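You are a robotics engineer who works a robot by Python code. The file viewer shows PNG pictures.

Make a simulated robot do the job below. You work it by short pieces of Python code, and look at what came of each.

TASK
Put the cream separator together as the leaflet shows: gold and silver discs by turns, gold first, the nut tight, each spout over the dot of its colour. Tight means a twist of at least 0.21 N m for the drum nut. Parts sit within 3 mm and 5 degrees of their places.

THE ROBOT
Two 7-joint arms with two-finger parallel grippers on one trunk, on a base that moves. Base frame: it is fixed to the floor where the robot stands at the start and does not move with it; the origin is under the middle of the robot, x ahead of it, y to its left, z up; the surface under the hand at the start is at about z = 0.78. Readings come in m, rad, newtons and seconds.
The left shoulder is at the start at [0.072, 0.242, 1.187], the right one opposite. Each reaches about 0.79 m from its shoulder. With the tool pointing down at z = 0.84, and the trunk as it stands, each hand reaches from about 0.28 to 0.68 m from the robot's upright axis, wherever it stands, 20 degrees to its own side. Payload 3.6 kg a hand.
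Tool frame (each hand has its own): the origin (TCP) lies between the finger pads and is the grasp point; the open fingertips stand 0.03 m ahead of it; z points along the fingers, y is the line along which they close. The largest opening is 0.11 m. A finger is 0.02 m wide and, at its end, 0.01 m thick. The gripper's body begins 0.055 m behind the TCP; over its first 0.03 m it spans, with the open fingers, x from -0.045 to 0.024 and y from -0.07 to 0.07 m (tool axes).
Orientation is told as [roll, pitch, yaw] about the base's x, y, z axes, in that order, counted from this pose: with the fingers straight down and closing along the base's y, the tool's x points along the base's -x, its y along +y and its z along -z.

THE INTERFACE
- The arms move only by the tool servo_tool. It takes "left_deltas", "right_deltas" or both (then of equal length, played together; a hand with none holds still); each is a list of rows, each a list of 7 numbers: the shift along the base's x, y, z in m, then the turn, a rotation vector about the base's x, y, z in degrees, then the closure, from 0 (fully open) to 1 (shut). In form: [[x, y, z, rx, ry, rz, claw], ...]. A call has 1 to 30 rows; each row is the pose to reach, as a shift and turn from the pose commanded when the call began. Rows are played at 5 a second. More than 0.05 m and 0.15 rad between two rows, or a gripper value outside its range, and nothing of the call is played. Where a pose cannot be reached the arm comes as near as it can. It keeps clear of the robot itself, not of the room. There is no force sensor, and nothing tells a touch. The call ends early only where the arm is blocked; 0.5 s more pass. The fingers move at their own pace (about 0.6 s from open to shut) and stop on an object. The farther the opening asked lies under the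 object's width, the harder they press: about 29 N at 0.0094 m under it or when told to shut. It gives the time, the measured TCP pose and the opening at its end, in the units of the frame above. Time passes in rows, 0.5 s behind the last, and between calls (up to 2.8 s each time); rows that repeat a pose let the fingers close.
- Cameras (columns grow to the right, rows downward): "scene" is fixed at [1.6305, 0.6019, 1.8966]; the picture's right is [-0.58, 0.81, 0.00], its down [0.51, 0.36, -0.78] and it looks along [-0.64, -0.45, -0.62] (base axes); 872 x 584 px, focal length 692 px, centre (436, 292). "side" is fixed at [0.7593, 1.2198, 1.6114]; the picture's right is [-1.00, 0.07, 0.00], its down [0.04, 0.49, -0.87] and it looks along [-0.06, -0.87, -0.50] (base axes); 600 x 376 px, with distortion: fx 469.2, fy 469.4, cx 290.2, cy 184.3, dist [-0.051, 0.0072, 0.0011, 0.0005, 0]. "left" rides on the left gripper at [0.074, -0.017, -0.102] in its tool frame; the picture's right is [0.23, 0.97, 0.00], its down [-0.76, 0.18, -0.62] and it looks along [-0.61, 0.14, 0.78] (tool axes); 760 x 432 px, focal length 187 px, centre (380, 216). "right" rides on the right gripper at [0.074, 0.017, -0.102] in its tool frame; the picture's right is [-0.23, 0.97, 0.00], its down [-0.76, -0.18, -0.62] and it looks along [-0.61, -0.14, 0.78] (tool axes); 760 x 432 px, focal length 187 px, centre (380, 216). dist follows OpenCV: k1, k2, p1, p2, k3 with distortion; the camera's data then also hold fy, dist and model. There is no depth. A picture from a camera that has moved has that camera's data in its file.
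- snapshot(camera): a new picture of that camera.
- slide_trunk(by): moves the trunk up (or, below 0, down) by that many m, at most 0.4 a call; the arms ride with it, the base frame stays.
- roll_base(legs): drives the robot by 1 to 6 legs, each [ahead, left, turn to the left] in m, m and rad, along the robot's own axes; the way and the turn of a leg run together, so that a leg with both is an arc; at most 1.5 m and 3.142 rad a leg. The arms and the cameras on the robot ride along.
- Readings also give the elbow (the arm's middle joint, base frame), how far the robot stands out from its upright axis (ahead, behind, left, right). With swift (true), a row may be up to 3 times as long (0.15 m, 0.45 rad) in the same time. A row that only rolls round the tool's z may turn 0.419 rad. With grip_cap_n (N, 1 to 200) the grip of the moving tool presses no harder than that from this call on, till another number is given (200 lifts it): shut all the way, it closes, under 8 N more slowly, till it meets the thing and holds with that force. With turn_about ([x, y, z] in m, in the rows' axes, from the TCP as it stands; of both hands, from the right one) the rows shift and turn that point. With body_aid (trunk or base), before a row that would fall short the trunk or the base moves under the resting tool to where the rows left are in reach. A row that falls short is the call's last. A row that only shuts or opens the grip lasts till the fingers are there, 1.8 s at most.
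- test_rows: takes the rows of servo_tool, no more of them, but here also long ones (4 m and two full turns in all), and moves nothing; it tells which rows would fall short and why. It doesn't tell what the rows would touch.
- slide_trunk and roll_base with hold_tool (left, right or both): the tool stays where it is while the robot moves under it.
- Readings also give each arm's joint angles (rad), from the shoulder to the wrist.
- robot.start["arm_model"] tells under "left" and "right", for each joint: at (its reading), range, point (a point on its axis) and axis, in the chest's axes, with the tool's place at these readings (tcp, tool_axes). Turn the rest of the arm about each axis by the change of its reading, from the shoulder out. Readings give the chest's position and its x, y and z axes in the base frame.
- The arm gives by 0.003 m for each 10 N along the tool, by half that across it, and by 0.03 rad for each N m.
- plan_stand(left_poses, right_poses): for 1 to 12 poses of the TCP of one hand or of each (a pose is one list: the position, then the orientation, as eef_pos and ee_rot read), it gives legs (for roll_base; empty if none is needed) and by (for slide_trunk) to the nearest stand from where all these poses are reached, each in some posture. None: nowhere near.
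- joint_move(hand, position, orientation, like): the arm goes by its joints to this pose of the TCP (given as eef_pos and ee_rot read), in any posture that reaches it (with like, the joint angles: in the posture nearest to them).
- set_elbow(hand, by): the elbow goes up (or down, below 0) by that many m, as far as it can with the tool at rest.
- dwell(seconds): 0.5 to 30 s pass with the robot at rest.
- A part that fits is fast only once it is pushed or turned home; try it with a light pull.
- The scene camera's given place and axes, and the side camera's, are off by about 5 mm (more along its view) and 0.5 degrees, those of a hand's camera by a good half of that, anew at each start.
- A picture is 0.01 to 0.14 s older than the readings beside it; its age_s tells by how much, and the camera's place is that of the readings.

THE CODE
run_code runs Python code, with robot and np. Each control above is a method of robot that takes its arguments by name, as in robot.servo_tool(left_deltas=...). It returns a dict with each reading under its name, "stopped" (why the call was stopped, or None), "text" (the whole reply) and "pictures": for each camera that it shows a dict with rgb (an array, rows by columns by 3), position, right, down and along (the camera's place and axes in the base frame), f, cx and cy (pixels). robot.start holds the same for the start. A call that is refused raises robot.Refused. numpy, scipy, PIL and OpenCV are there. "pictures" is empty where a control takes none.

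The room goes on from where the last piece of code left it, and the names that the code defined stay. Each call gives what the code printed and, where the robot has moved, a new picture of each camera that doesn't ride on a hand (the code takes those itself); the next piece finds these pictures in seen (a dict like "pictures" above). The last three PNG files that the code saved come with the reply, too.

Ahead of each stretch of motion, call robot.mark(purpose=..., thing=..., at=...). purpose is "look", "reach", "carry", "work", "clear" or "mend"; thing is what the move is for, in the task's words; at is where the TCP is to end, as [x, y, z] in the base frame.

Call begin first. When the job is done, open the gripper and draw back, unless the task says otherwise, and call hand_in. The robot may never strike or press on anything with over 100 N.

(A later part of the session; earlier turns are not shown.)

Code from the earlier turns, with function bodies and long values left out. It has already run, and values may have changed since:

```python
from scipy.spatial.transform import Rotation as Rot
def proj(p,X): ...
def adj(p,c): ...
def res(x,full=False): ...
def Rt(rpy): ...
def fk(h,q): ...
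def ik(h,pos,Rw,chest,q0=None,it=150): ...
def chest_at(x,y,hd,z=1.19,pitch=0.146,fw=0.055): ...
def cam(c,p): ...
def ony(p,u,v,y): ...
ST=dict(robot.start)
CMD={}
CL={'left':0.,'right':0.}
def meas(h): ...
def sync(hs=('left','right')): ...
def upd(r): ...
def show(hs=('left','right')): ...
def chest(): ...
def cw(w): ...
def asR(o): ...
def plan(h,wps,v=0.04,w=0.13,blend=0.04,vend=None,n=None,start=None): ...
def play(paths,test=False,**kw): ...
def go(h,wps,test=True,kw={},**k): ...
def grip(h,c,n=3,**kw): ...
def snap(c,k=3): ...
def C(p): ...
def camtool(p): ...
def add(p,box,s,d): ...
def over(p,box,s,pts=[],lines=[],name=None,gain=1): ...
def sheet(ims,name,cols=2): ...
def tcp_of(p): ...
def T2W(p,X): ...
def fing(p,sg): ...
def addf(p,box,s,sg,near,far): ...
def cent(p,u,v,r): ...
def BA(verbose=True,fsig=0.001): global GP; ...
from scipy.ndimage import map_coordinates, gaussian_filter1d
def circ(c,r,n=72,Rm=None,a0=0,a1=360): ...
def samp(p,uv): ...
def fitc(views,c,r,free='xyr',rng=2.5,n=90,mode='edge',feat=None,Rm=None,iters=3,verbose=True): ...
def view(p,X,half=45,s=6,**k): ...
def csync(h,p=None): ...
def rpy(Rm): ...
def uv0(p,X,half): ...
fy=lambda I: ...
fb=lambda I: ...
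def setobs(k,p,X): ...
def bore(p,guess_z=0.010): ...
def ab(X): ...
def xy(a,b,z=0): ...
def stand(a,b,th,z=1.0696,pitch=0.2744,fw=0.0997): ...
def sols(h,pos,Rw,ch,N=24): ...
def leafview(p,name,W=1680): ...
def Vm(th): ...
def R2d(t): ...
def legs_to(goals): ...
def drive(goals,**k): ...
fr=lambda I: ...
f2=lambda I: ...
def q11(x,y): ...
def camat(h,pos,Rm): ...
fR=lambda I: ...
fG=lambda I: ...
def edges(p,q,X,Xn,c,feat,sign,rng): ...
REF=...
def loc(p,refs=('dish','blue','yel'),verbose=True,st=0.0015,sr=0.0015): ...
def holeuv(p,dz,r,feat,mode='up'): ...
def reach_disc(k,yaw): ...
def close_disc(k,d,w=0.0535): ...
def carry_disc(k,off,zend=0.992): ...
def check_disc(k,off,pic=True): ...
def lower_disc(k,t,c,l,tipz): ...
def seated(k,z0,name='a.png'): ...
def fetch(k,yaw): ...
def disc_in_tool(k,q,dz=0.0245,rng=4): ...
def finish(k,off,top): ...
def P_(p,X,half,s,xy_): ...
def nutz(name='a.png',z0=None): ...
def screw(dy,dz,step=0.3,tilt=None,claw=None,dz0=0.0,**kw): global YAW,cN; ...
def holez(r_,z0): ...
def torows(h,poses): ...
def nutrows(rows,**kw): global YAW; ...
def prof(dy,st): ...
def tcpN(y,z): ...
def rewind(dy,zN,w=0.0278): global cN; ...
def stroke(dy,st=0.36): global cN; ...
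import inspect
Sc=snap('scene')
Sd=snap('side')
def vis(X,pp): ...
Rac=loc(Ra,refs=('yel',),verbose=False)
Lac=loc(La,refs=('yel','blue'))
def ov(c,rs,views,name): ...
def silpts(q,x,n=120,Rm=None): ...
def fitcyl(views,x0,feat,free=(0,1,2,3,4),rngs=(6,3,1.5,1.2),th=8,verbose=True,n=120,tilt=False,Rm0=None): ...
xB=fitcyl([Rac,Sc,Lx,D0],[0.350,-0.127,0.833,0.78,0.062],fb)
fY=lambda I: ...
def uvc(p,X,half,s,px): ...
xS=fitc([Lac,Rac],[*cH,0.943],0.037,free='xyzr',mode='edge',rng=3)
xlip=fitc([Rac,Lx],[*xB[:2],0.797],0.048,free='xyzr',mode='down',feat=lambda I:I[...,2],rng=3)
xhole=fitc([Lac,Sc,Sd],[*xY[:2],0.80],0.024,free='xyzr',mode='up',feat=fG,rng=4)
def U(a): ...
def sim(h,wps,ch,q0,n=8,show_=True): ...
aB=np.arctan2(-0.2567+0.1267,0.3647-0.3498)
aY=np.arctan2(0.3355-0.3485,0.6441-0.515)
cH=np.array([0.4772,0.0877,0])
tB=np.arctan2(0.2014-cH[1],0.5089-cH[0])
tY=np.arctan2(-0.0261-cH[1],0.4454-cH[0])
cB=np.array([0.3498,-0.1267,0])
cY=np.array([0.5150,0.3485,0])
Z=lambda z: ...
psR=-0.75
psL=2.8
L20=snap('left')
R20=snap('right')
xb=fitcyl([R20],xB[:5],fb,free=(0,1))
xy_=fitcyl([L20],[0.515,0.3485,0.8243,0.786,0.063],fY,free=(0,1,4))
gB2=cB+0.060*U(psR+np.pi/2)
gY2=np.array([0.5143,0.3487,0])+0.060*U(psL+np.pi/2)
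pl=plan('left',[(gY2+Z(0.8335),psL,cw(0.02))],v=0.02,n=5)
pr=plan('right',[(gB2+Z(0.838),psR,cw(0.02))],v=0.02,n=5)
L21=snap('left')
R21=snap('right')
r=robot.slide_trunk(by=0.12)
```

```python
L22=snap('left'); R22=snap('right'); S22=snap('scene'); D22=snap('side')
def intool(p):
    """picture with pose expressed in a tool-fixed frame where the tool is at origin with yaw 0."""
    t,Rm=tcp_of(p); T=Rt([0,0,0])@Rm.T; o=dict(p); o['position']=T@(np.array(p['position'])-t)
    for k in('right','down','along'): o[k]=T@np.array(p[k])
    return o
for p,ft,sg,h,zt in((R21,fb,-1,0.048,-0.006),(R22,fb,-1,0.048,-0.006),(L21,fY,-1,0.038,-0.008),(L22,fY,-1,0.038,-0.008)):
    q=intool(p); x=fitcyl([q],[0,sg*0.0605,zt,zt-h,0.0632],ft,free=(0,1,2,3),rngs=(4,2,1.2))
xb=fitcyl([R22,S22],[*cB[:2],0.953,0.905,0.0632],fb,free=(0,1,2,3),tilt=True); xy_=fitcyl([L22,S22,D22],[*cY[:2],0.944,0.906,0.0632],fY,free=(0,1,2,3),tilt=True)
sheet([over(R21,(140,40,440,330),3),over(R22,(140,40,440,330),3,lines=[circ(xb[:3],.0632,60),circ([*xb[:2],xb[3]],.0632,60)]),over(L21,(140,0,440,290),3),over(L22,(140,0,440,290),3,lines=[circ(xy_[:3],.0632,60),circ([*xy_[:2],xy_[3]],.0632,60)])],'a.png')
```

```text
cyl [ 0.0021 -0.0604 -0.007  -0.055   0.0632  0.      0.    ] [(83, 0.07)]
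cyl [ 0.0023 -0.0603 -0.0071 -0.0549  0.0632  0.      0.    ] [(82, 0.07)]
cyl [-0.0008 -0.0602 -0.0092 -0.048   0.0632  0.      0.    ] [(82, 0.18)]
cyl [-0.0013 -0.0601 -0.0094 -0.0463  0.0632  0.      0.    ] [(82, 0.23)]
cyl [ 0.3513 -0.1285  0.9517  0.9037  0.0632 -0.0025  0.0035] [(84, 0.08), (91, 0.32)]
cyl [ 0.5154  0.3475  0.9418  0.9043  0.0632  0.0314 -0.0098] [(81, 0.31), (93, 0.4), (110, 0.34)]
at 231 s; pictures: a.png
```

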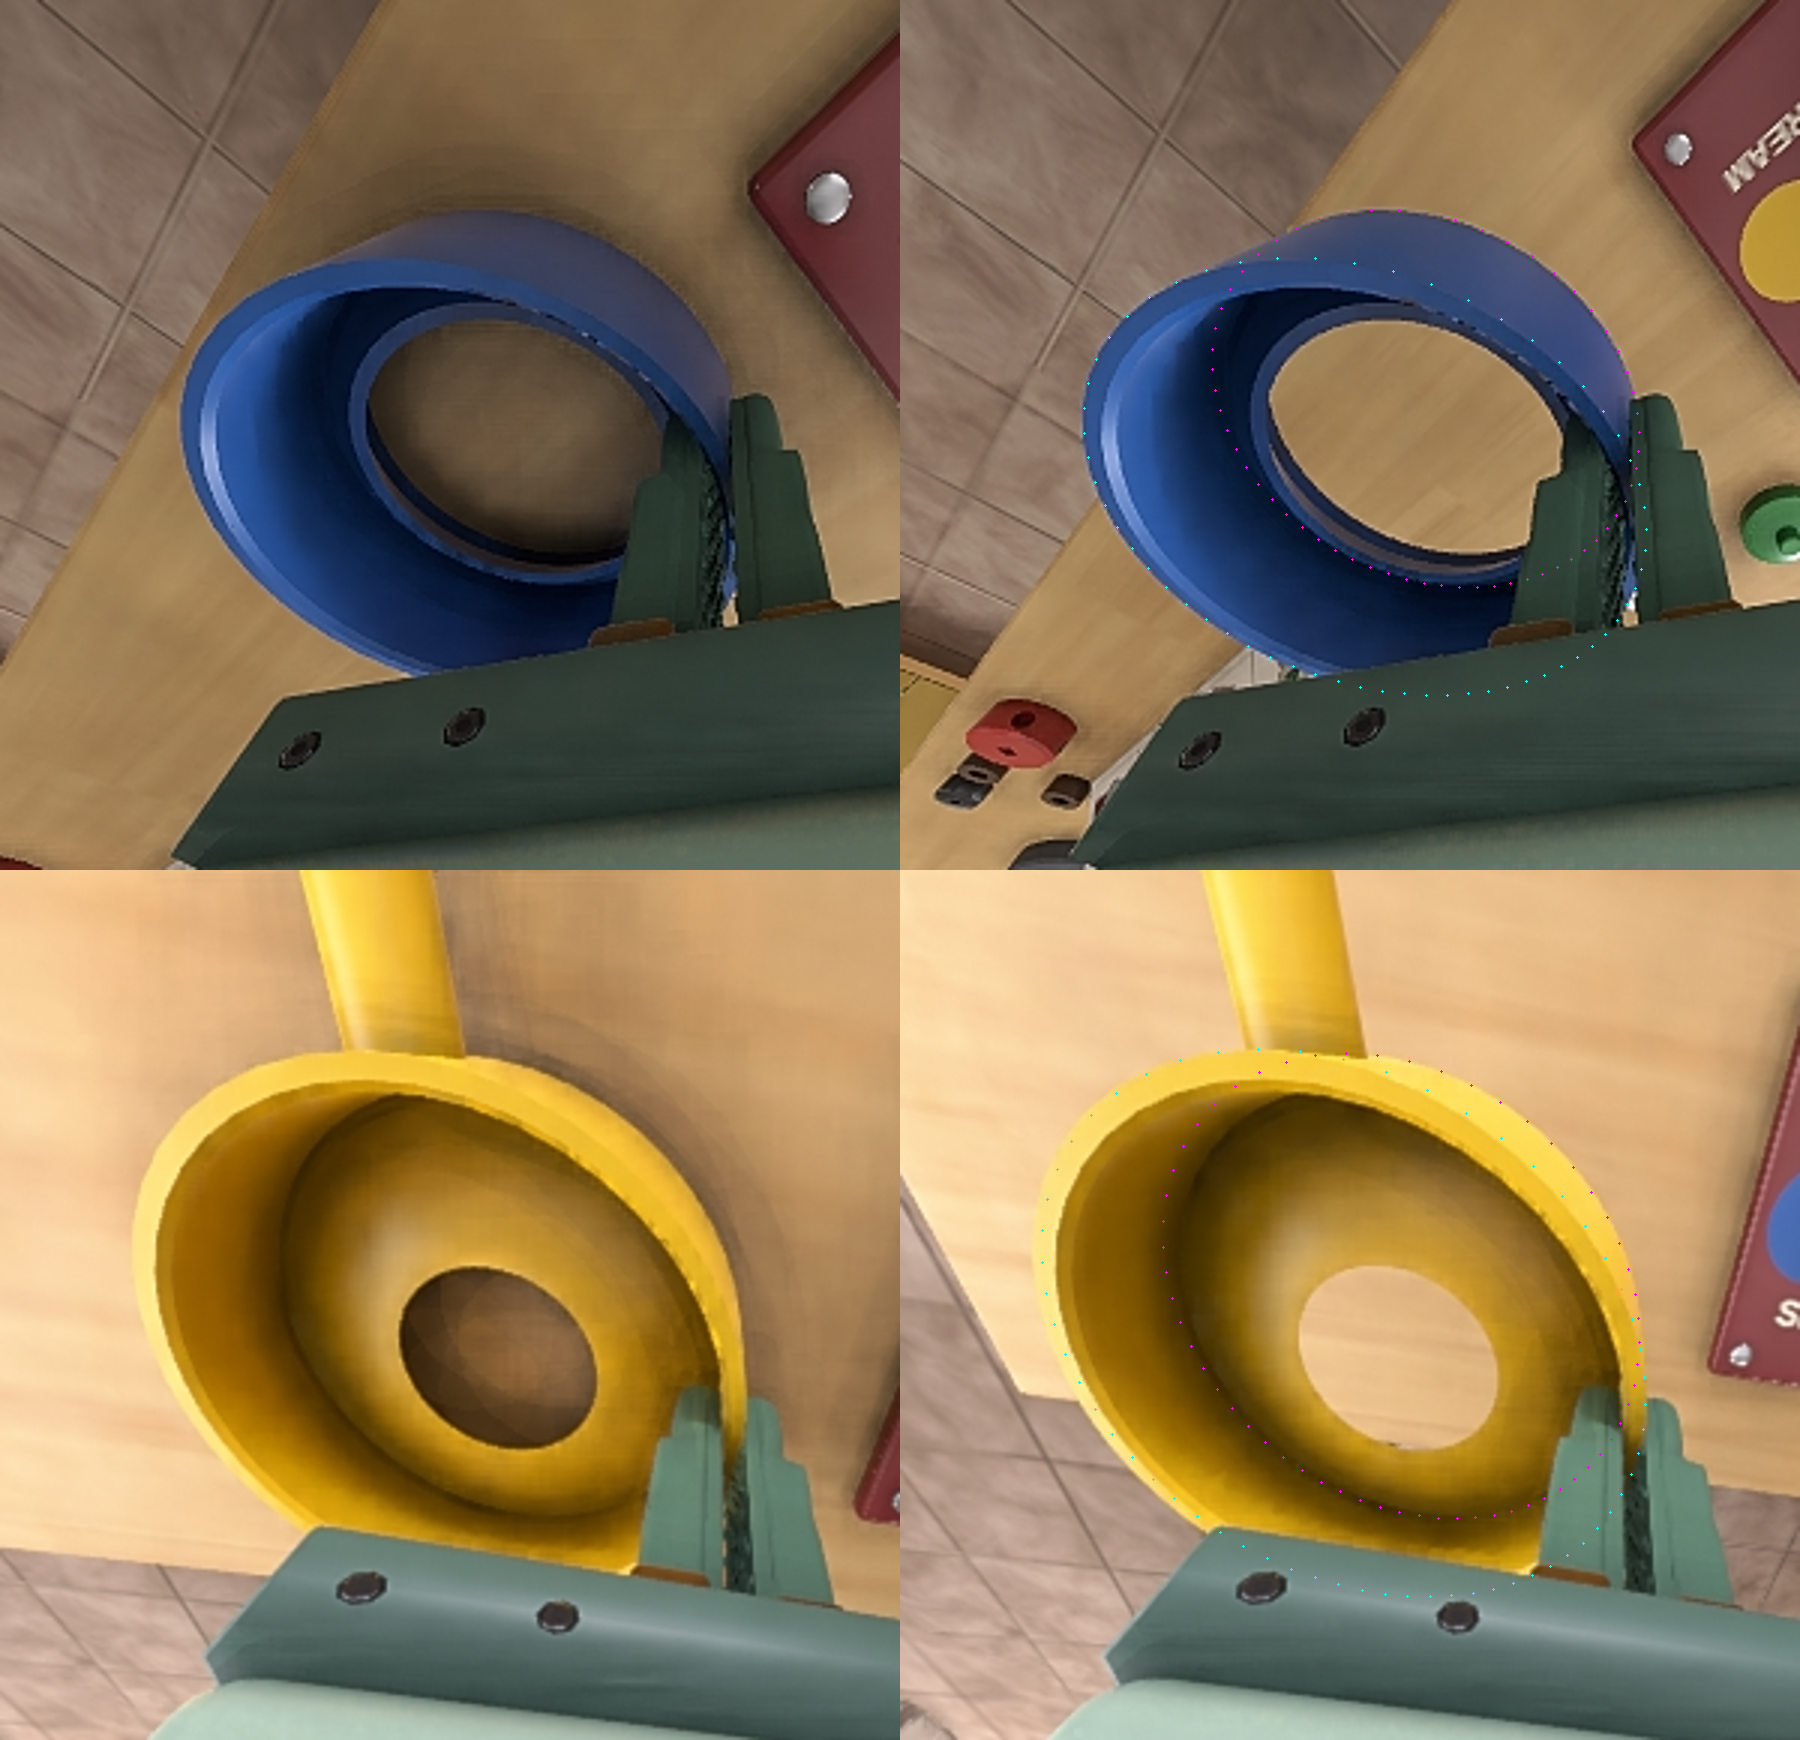

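```python
def tubeang(p,c,z,a0,ft,r0=0.075,r1=0.122,verbose=True):
    """direction of the tube from its two outline edges; tube slopes from z+0.009 (root) to z (tip)."""
    q=C(p); res=[]
    for r in np.linspace(r0,r1,12):
        X=np.array([c[0],c[1],z+0.009*(0.131-r)/0.068])+r*U(a0); uv=proj(q,X)[0]
        t=proj(q,X+0.002*U(a0))[0]-uv; t/=np.linalg.norm(t); nr=np.array([t[1],-t[0]])
        k=(proj(q,X+0.001*U(a0+np.pi/2))[0]-uv)@nr/0.001
        w=0.0085*q['f']/((X-q['position'])@q['along'])*2.2+2
        s=np.arange(-w,w,0.125); I=ft(samp(p,(uv+s[:,None]*nr)[None]))[0]; g=gaussian_filter1d(I,3,order=1,mode='nearest')
        a,b=s[g.argmax()],s[g.argmin()]
        if b>a: res.append(((a+b)/2/k/r,b-a))
    res=np.array(res); a=a0+np.median(res[:,0])
    if verbose: print(p['name'],'tube',np.degrees(a).round(2),'n',len(res),'sd',np.degrees(res[:,0].std()).round(2),'w',np.median(res[:,1]))
    return a
tubeang(Sc,cB,0.7992,aB,fb); tubeang(Rac,cB,0.7992,aB,fb,r0=0.095); tubeang(R20,[0.3511,-0.1282],0.7992,aB,fb,r0=0.1)
for p in (Sc,Sd,Lac): tubeang(p,cY,0.7985,aY,fY)
tubeang(S22,xb[:2],0.7992+0.1187,aB,fb)
for p in (S22,D22): tubeang(p,xy_[:2],0.7985+0.1185,aY,fY)
print(rpy(tcp_of(R21)[1]),rpy(tcp_of(R22)[1]),rpy(tcp_of(L21)[1]),rpy(tcp_of(L22)[1]))
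```

```text
scene tube -82.73 n 12 sd 0.12 w 6.625
right tube -83.75 n 12 sd 0.04 w 8.6875
right tube -83.57 n 12 sd 0.03 w 13.3125
scene tube -4.38 n 12 sd 2.03 w 9.375
side tube -5.51 n 12 sd 0.19 w 8.5625
left tube -6.09 n 12 sd 0.07 w 7.6875
scene tube -80.32 n 11 sd 1.53 w 7.125
scene tube -6.39 n 12 sd 3.73 w 9.875
side tube -6.84 n 10 sd 0.43 w 8.5
[ 0.0021  0.0031 -0.7588] [ 0.0015  0.0047 -0.7564] [-0.0007 -0.0048  2.8001] [ 0.0052 -0.0003  2.8004]
at 231 s; pictures: none, as the robot has not moved
```

```python
def Rz(a): return Rot.from_euler('z',a).as_matrix()
def smooth(n): 
    wt=np.minimum(1,np.minimum((np.arange(n)+1)/2.5,(n-np.arange(n))/3.0)); return np.cumsum(wt)/wt.sum()
def ss(x,a,b): 
    t=np.clip((x-a)/(b-a),0,1); return t*t*(3-2*t)
offB=np.array([0.0022,-0.0603,0]); offY=np.array([-0.001,-0.0602,0])
p0=CMD['right'][0].copy(); y0=-0.756; y1=y0-3.564; cb0=p0+Rz(y0)@offB
pr=[]
for f in smooth(28):
    y=y0+(y1-y0)*f; c=cb0+(cH-cb0)*ss(f,0.2,1.0); c[2]=p0[2]+(1.06-p0[2])*ss(f,0,0.5)
    pr.append((c-Rz(y)@offB,Rt([0,0,y]),1.0))
top=pr[-1][0].copy()
pr+=[(top+Z((0.973-1.06)*f),Rt([0,0,y1]),1.0) for f in smooth(6)]
CL['left']=1.0
pl=plan('left',[(gY2+Z(1.06),psL,1.0)],n=10)
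play({'right':pr,'left':pl},test=True)
robot.mark(purpose='carry',thing='blue spout',at=[float(x) for x in pr[-1][0]])
play({'right':pr[:28],'left':pl}); play({'right':pr[28:]}); show()
```

```text
test: every row is in reach
left [0.494, 0.2923, 1.0623] [-0.001, -0.003, 2.8] w 0.0038 err mm [-0.2  0.1  2.3] q [2.175, 0.606, -1.806, 2.276, 2.372, -1.627, -0.805]
right [0.4225, 0.0629, 0.9724] [-0.002, -0.008, 1.971] w 0.0051 err mm [ 0.2  0.3 -0.6] q [1.429, 0.602, -1.326, 2.047, -2.498, 2.168, 1.216]
at 239 s; pictures: scene, side
```

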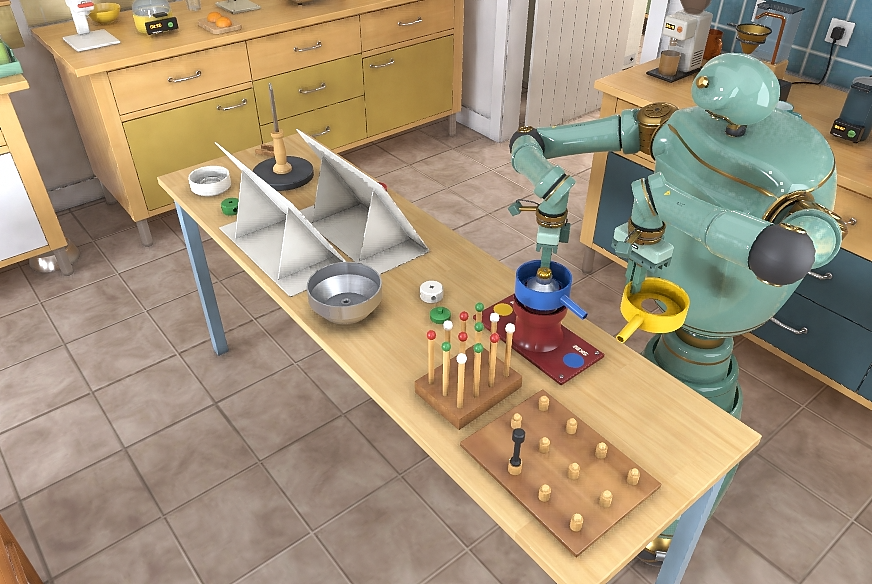

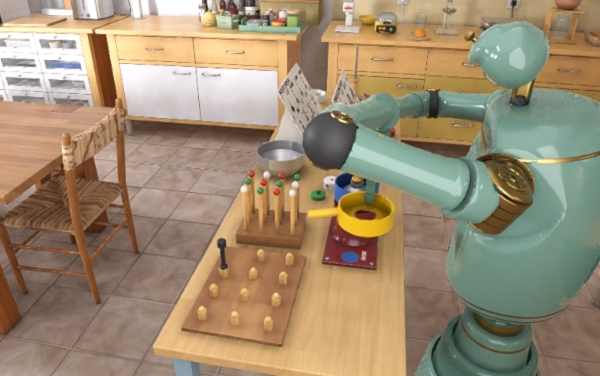

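```python
L23=snap('left'); R23=snap('right'); S23=snap('scene')
L23c=loc(L23,refs=('blue',)); 
REF['shoulder']=(xS[:3],xS[3],fG,-1,10)
R23c=loc(R23,refs=('yel','neck'))
x=fitcyl([intool(R23)],[0.0022,-0.0603,-0.007,-0.055,0.0632],fb,free=(0,1,2,3),rngs=(4,2,1.2))
xb=fitcyl([R23c,L23c,S23],[*cH[:2],0.966,0.918,0.0632],fb,free=(0,1,2,3),tilt=True)
for v in (R23c,L23c,S23): fitcyl([v],xb[:5],fb,free=(0,1))
for p in (S23,L23c): tubeang(p,xb[:2],xb[3]+0.014,tB,fb)
ln=[circ(xb[:3],.0632,60),circ([*xb[:2],xb[3]],.0632,60),circ([*cH[:2],0.9015],.0632,60),circ(xS[:3],xS[3],40),circ(REF['neck'][0],0.018,30)]
over(R23c,(120,0,500,300),4,lines=ln,name='a.png'); over(L23c,(380,60,760,330),4,lines=ln,name='b.png')
```

```text
loc left [ 0.0009  0.0011 -0.0011] [ 0.0003 -0.0005 -0.0004] [(66, 0.06)]
loc right [-0.0002 -0.0005 -0.0015] [-0.0003 -0.0005 -0.0012] [(66, 0.19), (33, 0.31)]
cyl [ 0.0023 -0.0601 -0.0071 -0.0557  0.0632  0.      0.    ] [(81, 0.12)]
cyl [ 0.4776  0.0881  0.966   0.918   0.0632 -0.004   0.0064] [(81, 0.32), (107, 0.18), (111, 0.08)]
cyl [0.477  0.088  0.966  0.918  0.0632 0.     0.    ] [(81, 0.18)]
cyl [0.4775 0.0878 0.966  0.918  0.0632 0.     0.    ] [(107, 0.17)]
cyl [0.4777 0.0879 0.966  0.918  0.0632 0.     0.    ] [(111, 0.07)]
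scene tube 73.0 n 12 sd 0.19 w 8.5
left tube 73.62 n 12 sd 1.81 w 19.1875
at 239 s; pictures: a.png, b.png
```

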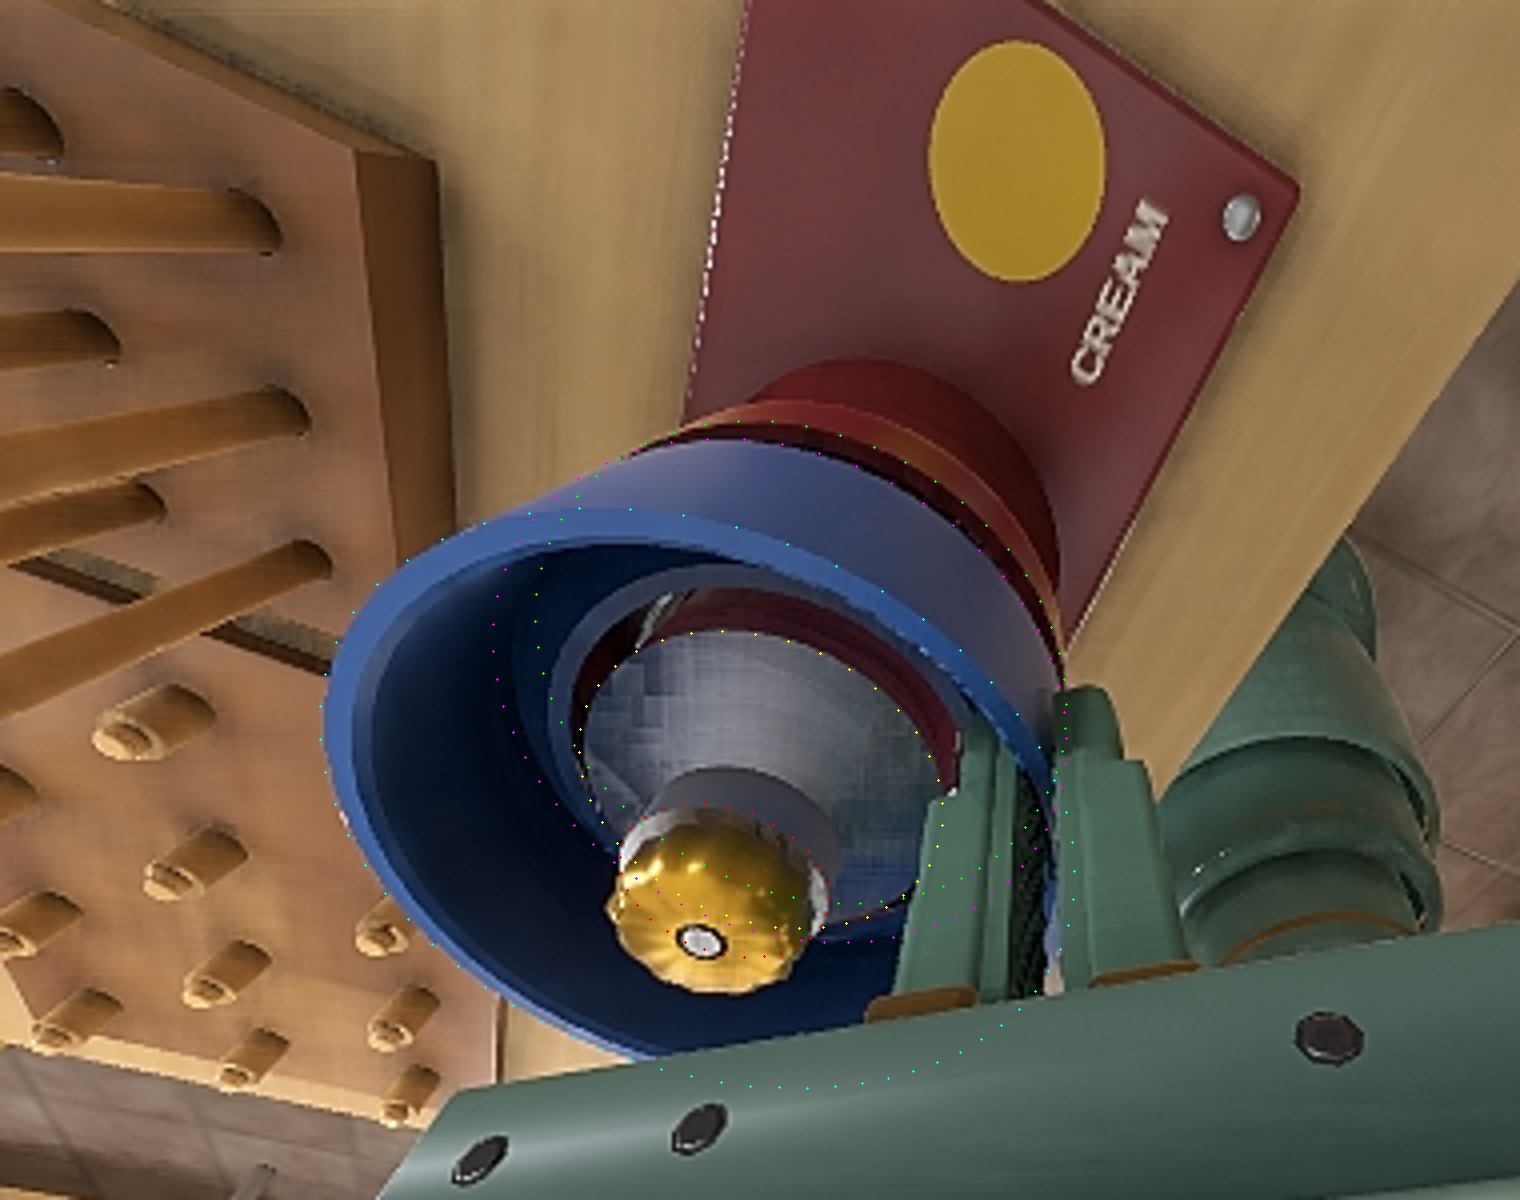

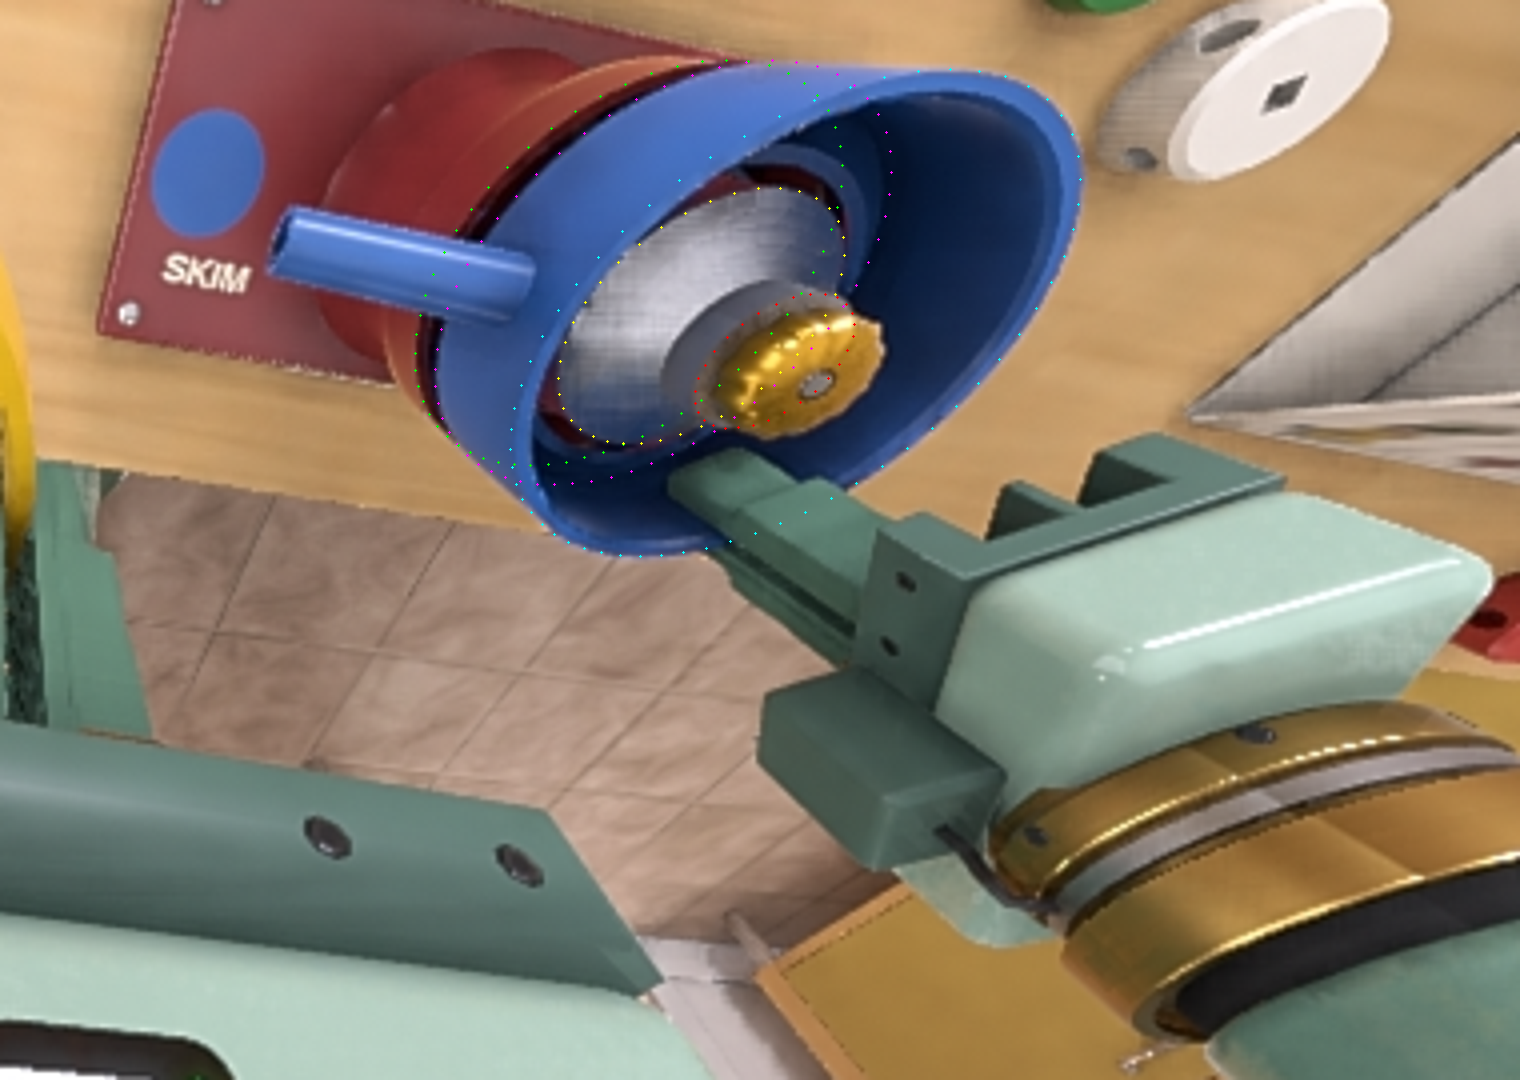

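```python
p0=CMD['right'][0].copy(); cc=p0+Rz(y1)@offB+np.array([-0.0002,-0.0002,0]); y2=y1+np.radians(1.0)
pe=cc-Rz(y2)@offB; pe[2]=p0[2]-0.0175
robot.mark(purpose='carry',thing='blue spout',at=[float(x) for x in pe])
pr=[(np.r_[pe[:2],p0[2]-d],Rt([0,0,y2]),1.0) for d in (0.004,0.008,0.012,0.015,0.0175)]
play({'right':pr}); show(['right'])
```

```text
right [0.4219, 0.0617, 0.9559] [-0.005, -0.004, 1.985] w 0.0051 err mm [-0.7  0.2  0.4] q [1.395, 0.607, -1.344, 2.044, -2.52, 2.128, 1.213]
at 240 s; pictures: scene, side
```

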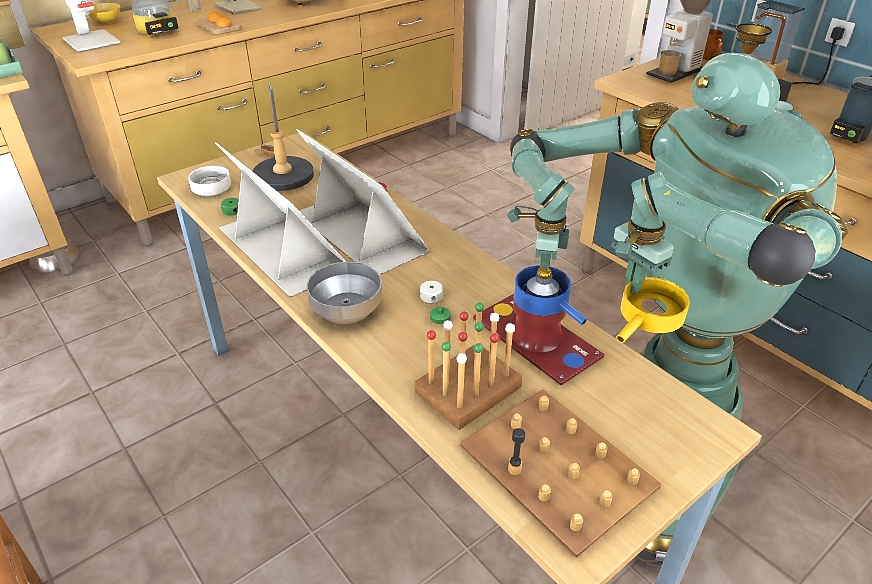

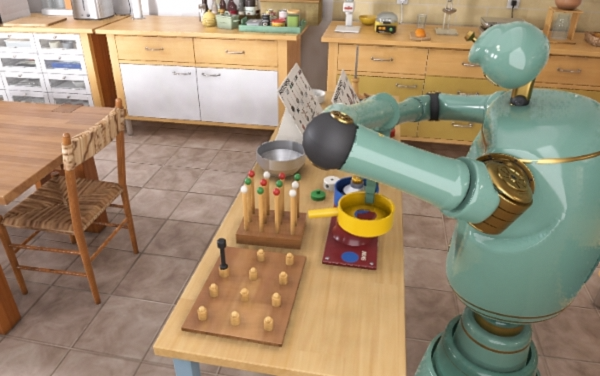

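```python
L24=snap('left'); R24=snap('right'); S24=snap('scene')
L24c=loc(L24,refs=('blue',)); R24c=loc(R24,refs=('yel','neck'))
x=fitcyl([intool(R24)],[0.0022,-0.0603,-0.007,-0.055,0.0632],fb,free=(0,1,2,3),rngs=(4,2,1.2))
xb=fitcyl([R24c,L24c,S24],[*cH[:2],0.9495,0.9015,0.0632],fb,free=(0,1,2,3),tilt=True)
for p in (S24,L24c): tubeang(p,xb[:2],xb[3]+0.014,tB,fb)
ln=[circ([*cH[:2],0.9495],.0632,60),circ([*cH[:2],0.9015],.0632,60)]
sheet([over(R24c,(190,80,410,240),4,lines=ln),over(L24c,(430,60,650,220),4,lines=ln),view(S24,[*cH[:2],0.92],45,8,lines=ln),over(L24c,(460,65,570,175),7,gain=1.3)],'a.png')
```

```text
loc left [ 0.0008  0.0012 -0.001 ] [ 0.0003 -0.0005 -0.0004] [(66, 0.05)]
loc right [ 0.0001 -0.001  -0.0004] [ 0.0001 -0.0005 -0.0011] [(66, 0.2), (32, 0.16)]
cyl [ 0.0024 -0.0604 -0.0073 -0.0557  0.0632  0.      0.    ] [(78, 0.09)]
cyl [ 0.4773  0.0874  0.949   0.9018  0.0632 -0.0044  0.0047] [(77, 0.18), (109, 0.1), (111, 0.16)]
scene tube 73.52 n 12 sd 0.25 w 8.3125
left tube 74.25 n 12 sd 0.54 w 18.0
at 240 s; pictures: a.png
```

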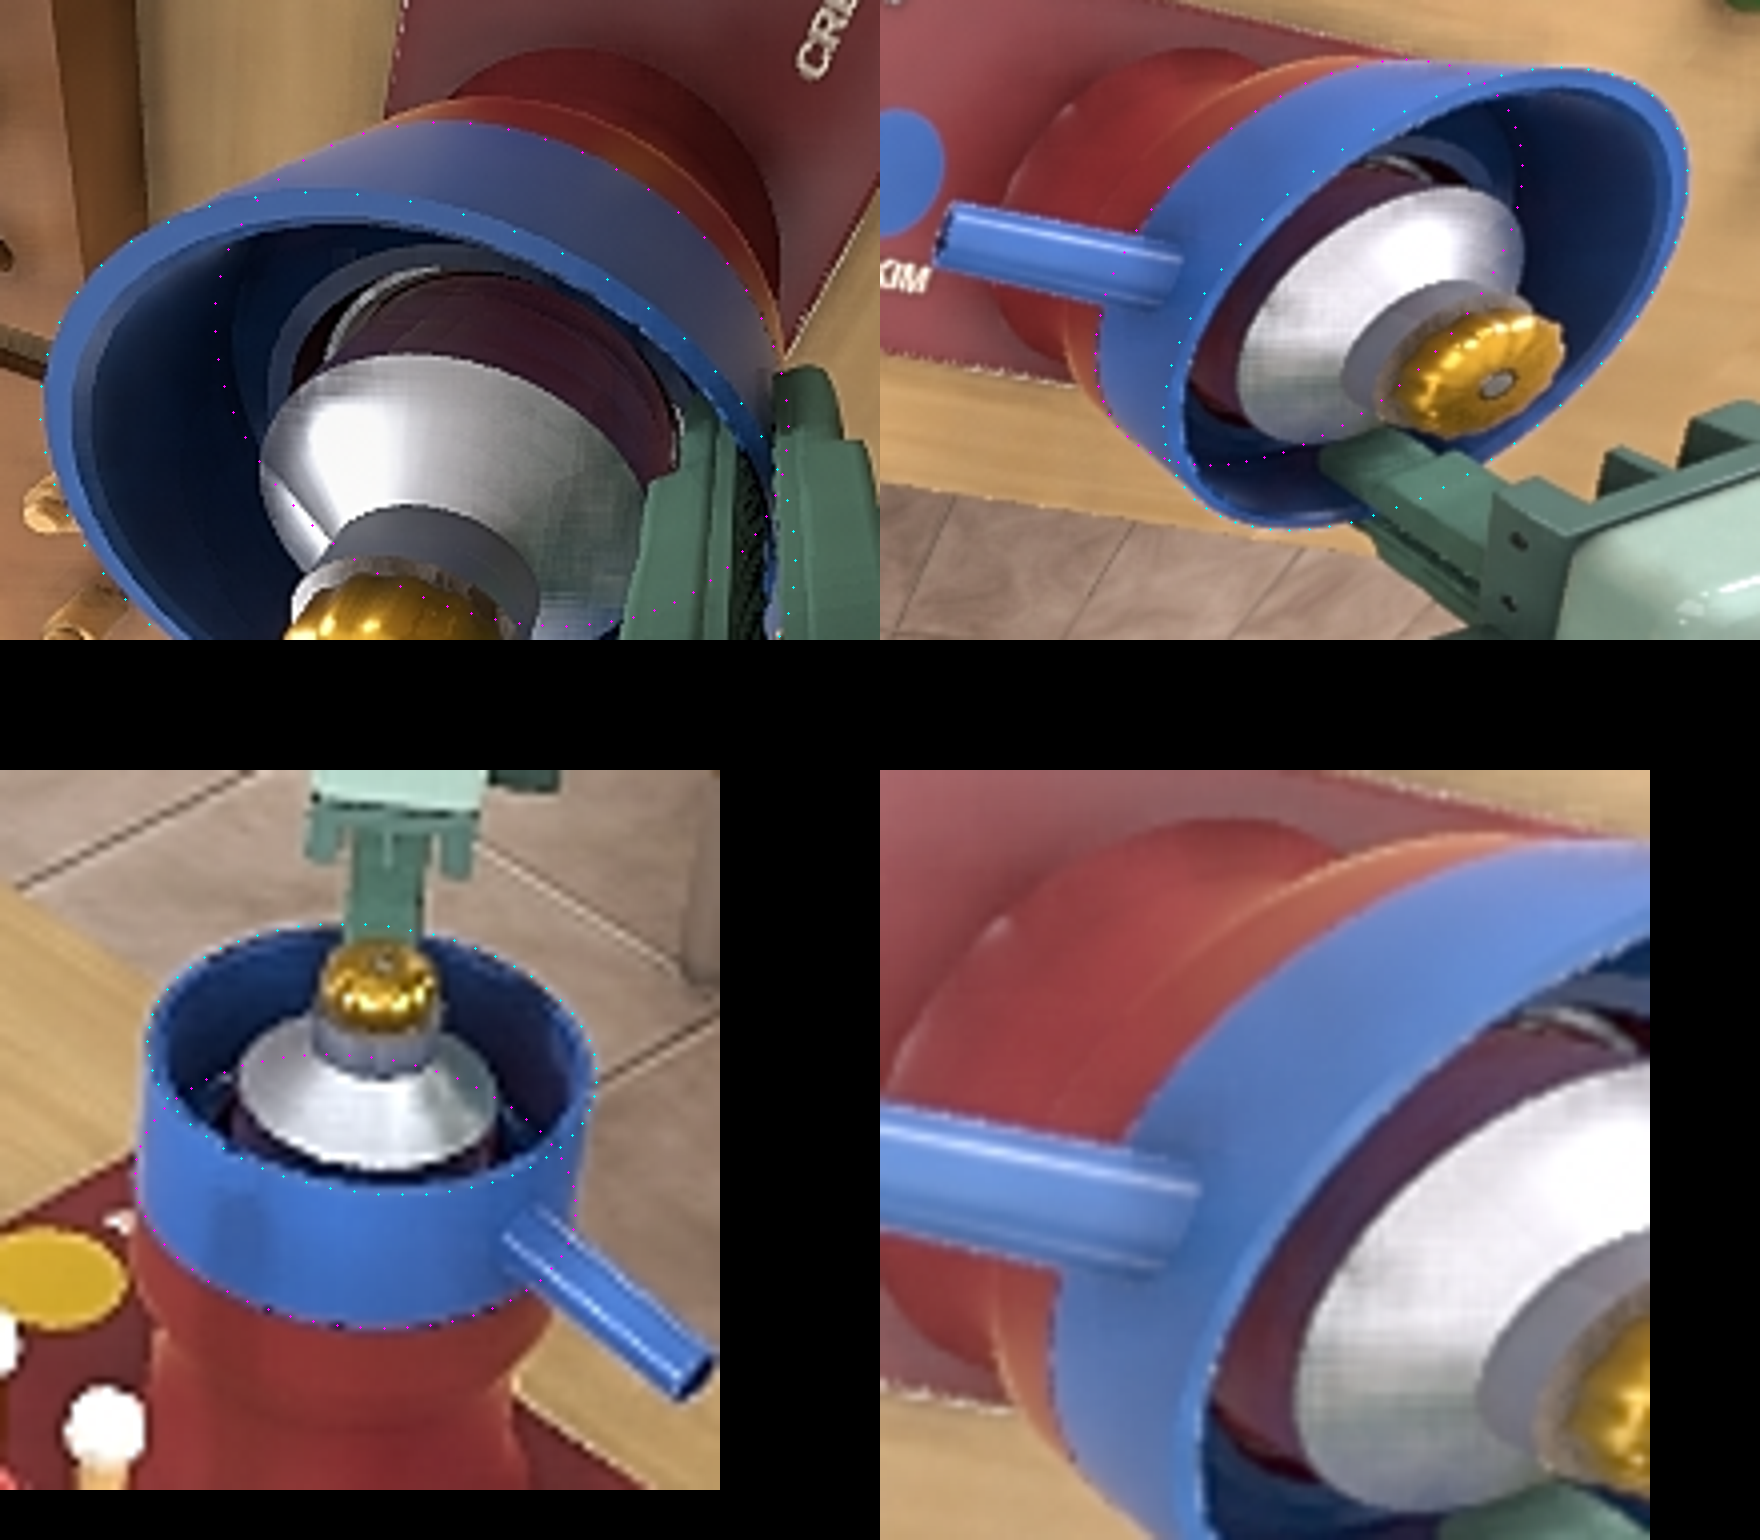

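```python
p0,R0=CMD['right']; p0=p0.copy()
pr=[(p0,R0,cw(0.015))]*2+plan('right',[(p0+Z(0.055),None,cw(0.015)),([0.28,-0.06,1.06],y2,cw(0.03))],start=(p0,R0,cw(0.015)),blend=0.025)
print(len(pr))
q0=CMD['left'][0].copy(); yl0=2.8; yl1=yl0+(tY-np.radians(-6.8)); cy0=q0+Rz(yl0)@offY; pl=[]
for f in smooth(16):
    y=yl0+(yl1-yl0)*f; c=cy0+(cH-cy0)*f; c[2]=1.06
    pl.append((c-Rz(y)@offY,Rt([0,0,y]),1.0))
top=pl[-1][0].copy(); pl+=[(top+Z((1.014-1.06)*f),Rt([0,0,yl1]),1.0) for f in smooth(4)]
assert play({'right':pr},test=True) and play({'left':pl},test=True)
robot.mark(purpose='clear',thing='blue spout',at=[0.28,-0.06,1.06]); play({'right':pr})
robot.mark(purpose='carry',thing='yellow spout',at=[float(x) for x in pl[-1][0]]); play({'left':pl}); show()
```

```text
20
test: every row is in reach
test: left hand would fall short: row 11, 12, 13, 14, 15, 16, 17, 18, 19, 20 (row 11: the arm would meet the other arm; short by 0.007 m and 0.07 rad; the last pose is in reach with the trunk moved by -0.1 m; with body_aid the robot looks for a place from which the rows are in reach)
Traceback (most recent call last):
  File "code150", line 9, in <module>
    assert play({'right':pr},test=True) and play({'left':pl},test=True)
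           ^^^^^^^^^^^^^^^^^^^^^^^^^^^^^^^^^^^^^^^^^^^^^^^^^^^^^^^^^^^^
AssertionError
at 240 s; pictures: scene, side
```

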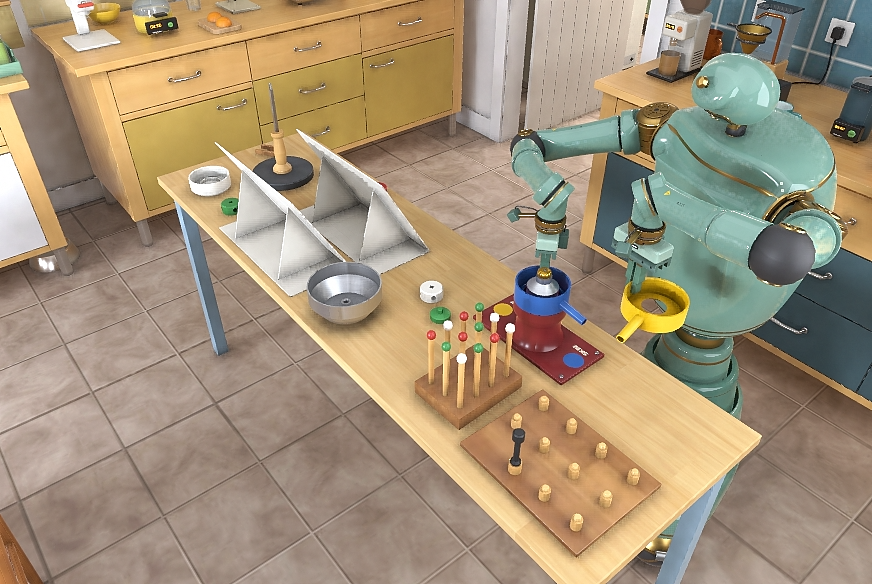

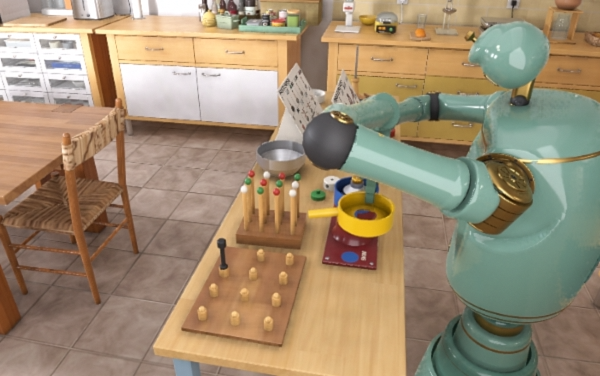

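```python
print(y2, rpy(R0))
for x in pr: print(x[0].round(3),rpy(x[1]).round(2),round(x[2],2))
```

```text
-4.302546707480057 [0. 0. 0.]
[0.423 0.061 0.956] [0. 0. 0.] 0.86
[0.423 0.061 0.956] [0. 0. 0.] 0.86
[0.423 0.061 0.973] [0. 0. 0.] 0.86
[0.419 0.058 1.005] [0.   0.   0.06] 0.86
[0.409 0.05  1.014] [0.   0.   0.18] 0.85
[0.4   0.042 1.018] [0.   0.   0.31] 0.84
[0.391 0.034 1.022] [0.   0.   0.44] 0.83
[0.382 0.027 1.025] [0.   0.   0.57] 0.82
[0.372 0.019 1.028] [0.  0.  0.7] 0.82
[0.363 0.011 1.031] [0.   0.   0.83] 0.81
[0.354 0.003 1.034] [0.   0.   0.95] 0.8
[ 0.345 -0.005  1.038] [0.   0.   1.08] 0.79
[ 0.335 -0.013  1.041] [0.   0.   1.21] 0.78
[ 0.326 -0.021  1.044] [0.   0.   1.34] 0.77
[ 0.317 -0.029  1.047] [0.   0.   1.47] 0.76
[ 0.308 -0.036  1.05 ] [0.  0.  1.6] 0.75
[ 0.298 -0.044  1.054] [0.   0.   1.72] 0.74
[ 0.289 -0.052  1.057] [0.   0.   1.85] 0.74
[ 0.283 -0.057  1.059] [0.   0.   1.94] 0.73
[ 0.28 -0.06  1.06] [0.   0.   1.98] 0.73
at 240 s; pictures: none, as the robot has not moved
```

```python
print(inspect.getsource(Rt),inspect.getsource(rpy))
R0=np.diag([-1.,1.,-1.])
print(rpy(CMD['right'][1]),rpy(CMD['left'][1]),ST['right_ee_rot'],ST['left_ee_rot'])
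import types,dis
def gn(co):
    s={i.argval for i in dis.get_instructions(co) if i.opname=='LOAD_GLOBAL'}
    for c in co.co_consts:
        if isinstance(c,types.CodeType): s|=gn(c)
    return s
used={}
for k,v in list(globals().items()):
    if isinstance(v,types.FunctionType) and v.__globals__ is globals():
        for n in gn(v.__code__):
            if n in globals(): used.setdefault(n,[]).append(k)
for n,v in used.items():
    o=globals()[n]
    if not isinstance(o,types.ModuleType): print(n,type(o).__name__,v[:5])
```

```text
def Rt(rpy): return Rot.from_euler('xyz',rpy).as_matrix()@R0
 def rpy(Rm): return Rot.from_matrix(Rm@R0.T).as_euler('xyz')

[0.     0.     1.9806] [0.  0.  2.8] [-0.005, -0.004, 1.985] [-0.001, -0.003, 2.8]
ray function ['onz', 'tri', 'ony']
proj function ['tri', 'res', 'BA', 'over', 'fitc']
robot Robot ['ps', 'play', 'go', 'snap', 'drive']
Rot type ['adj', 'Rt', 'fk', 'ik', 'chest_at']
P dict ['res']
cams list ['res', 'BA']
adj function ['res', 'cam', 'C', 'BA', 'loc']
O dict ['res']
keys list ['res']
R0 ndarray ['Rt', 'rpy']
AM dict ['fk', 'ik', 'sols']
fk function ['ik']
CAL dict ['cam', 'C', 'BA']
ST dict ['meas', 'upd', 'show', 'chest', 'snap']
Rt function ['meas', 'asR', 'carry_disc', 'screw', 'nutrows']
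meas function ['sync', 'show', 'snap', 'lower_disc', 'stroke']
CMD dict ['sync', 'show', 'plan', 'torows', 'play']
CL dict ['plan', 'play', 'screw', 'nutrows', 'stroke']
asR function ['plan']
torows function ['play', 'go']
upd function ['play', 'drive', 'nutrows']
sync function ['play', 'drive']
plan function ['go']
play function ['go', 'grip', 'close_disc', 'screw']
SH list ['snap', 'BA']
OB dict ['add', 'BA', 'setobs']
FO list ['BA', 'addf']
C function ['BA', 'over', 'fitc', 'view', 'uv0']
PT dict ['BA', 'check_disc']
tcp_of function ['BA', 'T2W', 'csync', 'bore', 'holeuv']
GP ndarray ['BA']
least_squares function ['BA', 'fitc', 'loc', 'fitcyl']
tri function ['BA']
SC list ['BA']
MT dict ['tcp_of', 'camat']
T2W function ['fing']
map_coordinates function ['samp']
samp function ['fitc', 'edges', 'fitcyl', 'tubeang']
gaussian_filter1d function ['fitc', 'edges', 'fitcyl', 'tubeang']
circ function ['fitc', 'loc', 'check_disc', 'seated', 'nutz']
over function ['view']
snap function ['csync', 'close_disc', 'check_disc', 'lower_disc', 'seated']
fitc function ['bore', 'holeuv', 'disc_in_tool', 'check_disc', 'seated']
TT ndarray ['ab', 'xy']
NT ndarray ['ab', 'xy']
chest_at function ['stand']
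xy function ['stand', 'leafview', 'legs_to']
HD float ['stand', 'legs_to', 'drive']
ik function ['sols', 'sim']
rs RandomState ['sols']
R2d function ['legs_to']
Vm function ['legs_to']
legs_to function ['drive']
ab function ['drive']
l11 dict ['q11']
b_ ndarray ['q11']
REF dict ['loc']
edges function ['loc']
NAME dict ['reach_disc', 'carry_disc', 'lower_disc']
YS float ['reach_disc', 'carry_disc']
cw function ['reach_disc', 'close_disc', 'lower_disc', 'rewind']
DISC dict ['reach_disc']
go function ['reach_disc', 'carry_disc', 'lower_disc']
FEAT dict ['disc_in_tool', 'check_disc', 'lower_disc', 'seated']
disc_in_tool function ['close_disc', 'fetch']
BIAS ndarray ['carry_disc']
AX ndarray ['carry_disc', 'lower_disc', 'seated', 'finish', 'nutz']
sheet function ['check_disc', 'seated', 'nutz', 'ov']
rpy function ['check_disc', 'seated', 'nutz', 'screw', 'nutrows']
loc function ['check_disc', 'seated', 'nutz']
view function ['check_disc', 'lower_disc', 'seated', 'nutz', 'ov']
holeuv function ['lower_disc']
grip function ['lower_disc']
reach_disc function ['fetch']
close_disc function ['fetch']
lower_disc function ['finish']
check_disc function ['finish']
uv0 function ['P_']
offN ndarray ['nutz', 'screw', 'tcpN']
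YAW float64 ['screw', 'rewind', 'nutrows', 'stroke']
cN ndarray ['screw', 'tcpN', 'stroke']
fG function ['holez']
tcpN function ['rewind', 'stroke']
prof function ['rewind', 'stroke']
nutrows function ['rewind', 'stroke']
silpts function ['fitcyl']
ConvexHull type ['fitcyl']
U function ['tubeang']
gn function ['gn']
at 240 s; pictures: none, as the robot has not moved
```

```python
def sane():
    assert np.allclose(R0,np.diag([-1,1,-1]))
    for h in('left','right'):
        assert np.linalg.norm(meas(h)[0]-CMD[h][0])<0.008 and Rot.from_matrix(meas(h)[1]@CMD[h][1].T).magnitude()<0.04,h
sane()
p0,Ro=CMD['right']; p0=p0.copy()
pr=[(p0,Ro,cw(0.015))]*2+plan('right',[(p0+Z(0.055),None,cw(0.015)),([0.28,-0.06,1.06],None,cw(0.03))],start=(p0,Ro,cw(0.015)),blend=0.022,v=0.035)
print(len(pr),[x[0].round(3) for x in pr[:6]])
assert len(pr)<14 and play({'right':pr},test=True)
robot.mark(purpose='clear',thing='blue spout',at=[0.28,-0.06,1.06]); play({'right':pr})
q0=CMD['left'][0].copy(); yl0=2.8; yl1=yl0+(tY-np.radians(-6.8)); cy0=q0+Rz(yl0)@offY; pl=[]
for f in smooth(16):
    y=yl0+(yl1-yl0)*f; c=cy0+(cH-cy0)*f; c[2]=1.06
    pl.append((c-Rz(y)@offY,Rt([0,0,y]),1.0))
top=pl[-1][0].copy(); pl+=[(top+Z((1.014-1.06)*f),Rt([0,0,yl1]),1.0) for f in smooth(4)]
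assert play({'left':pl},test=True)
robot.mark(purpose='carry',thing='yellow spout',at=[float(x) for x in pl[-1][0]]); play({'left':pl}); show()
```

```text
11 [array([0.423, 0.061, 0.956]), array([0.423, 0.061, 0.956]), array([0.423, 0.061, 0.97 ]), array([0.421, 0.06 , 1.   ]), array([0.401, 0.043, 1.018]), array([0.377, 0.023, 1.026])]
test: every row is in reach
test: every row is in reach
left [0.4251, 0.1188, 1.0148] [-0.004, -0.005, 1.078] w 0.0038 err mm [0.4 1.6 0.8] q [1.693, 0.01, -1.494, 1.693, 2.234, -2.035, -2.244]
right [0.2803, -0.0603, 1.0609] [-0.002, 0.0, 1.985] w 0.0297 err mm [ 0.3 -0.3  0.9] q [1.58, 1.241, -1.175, 2.285, -2.246, 2.264, 0.789]
at 248 s; pictures: scene, side
```

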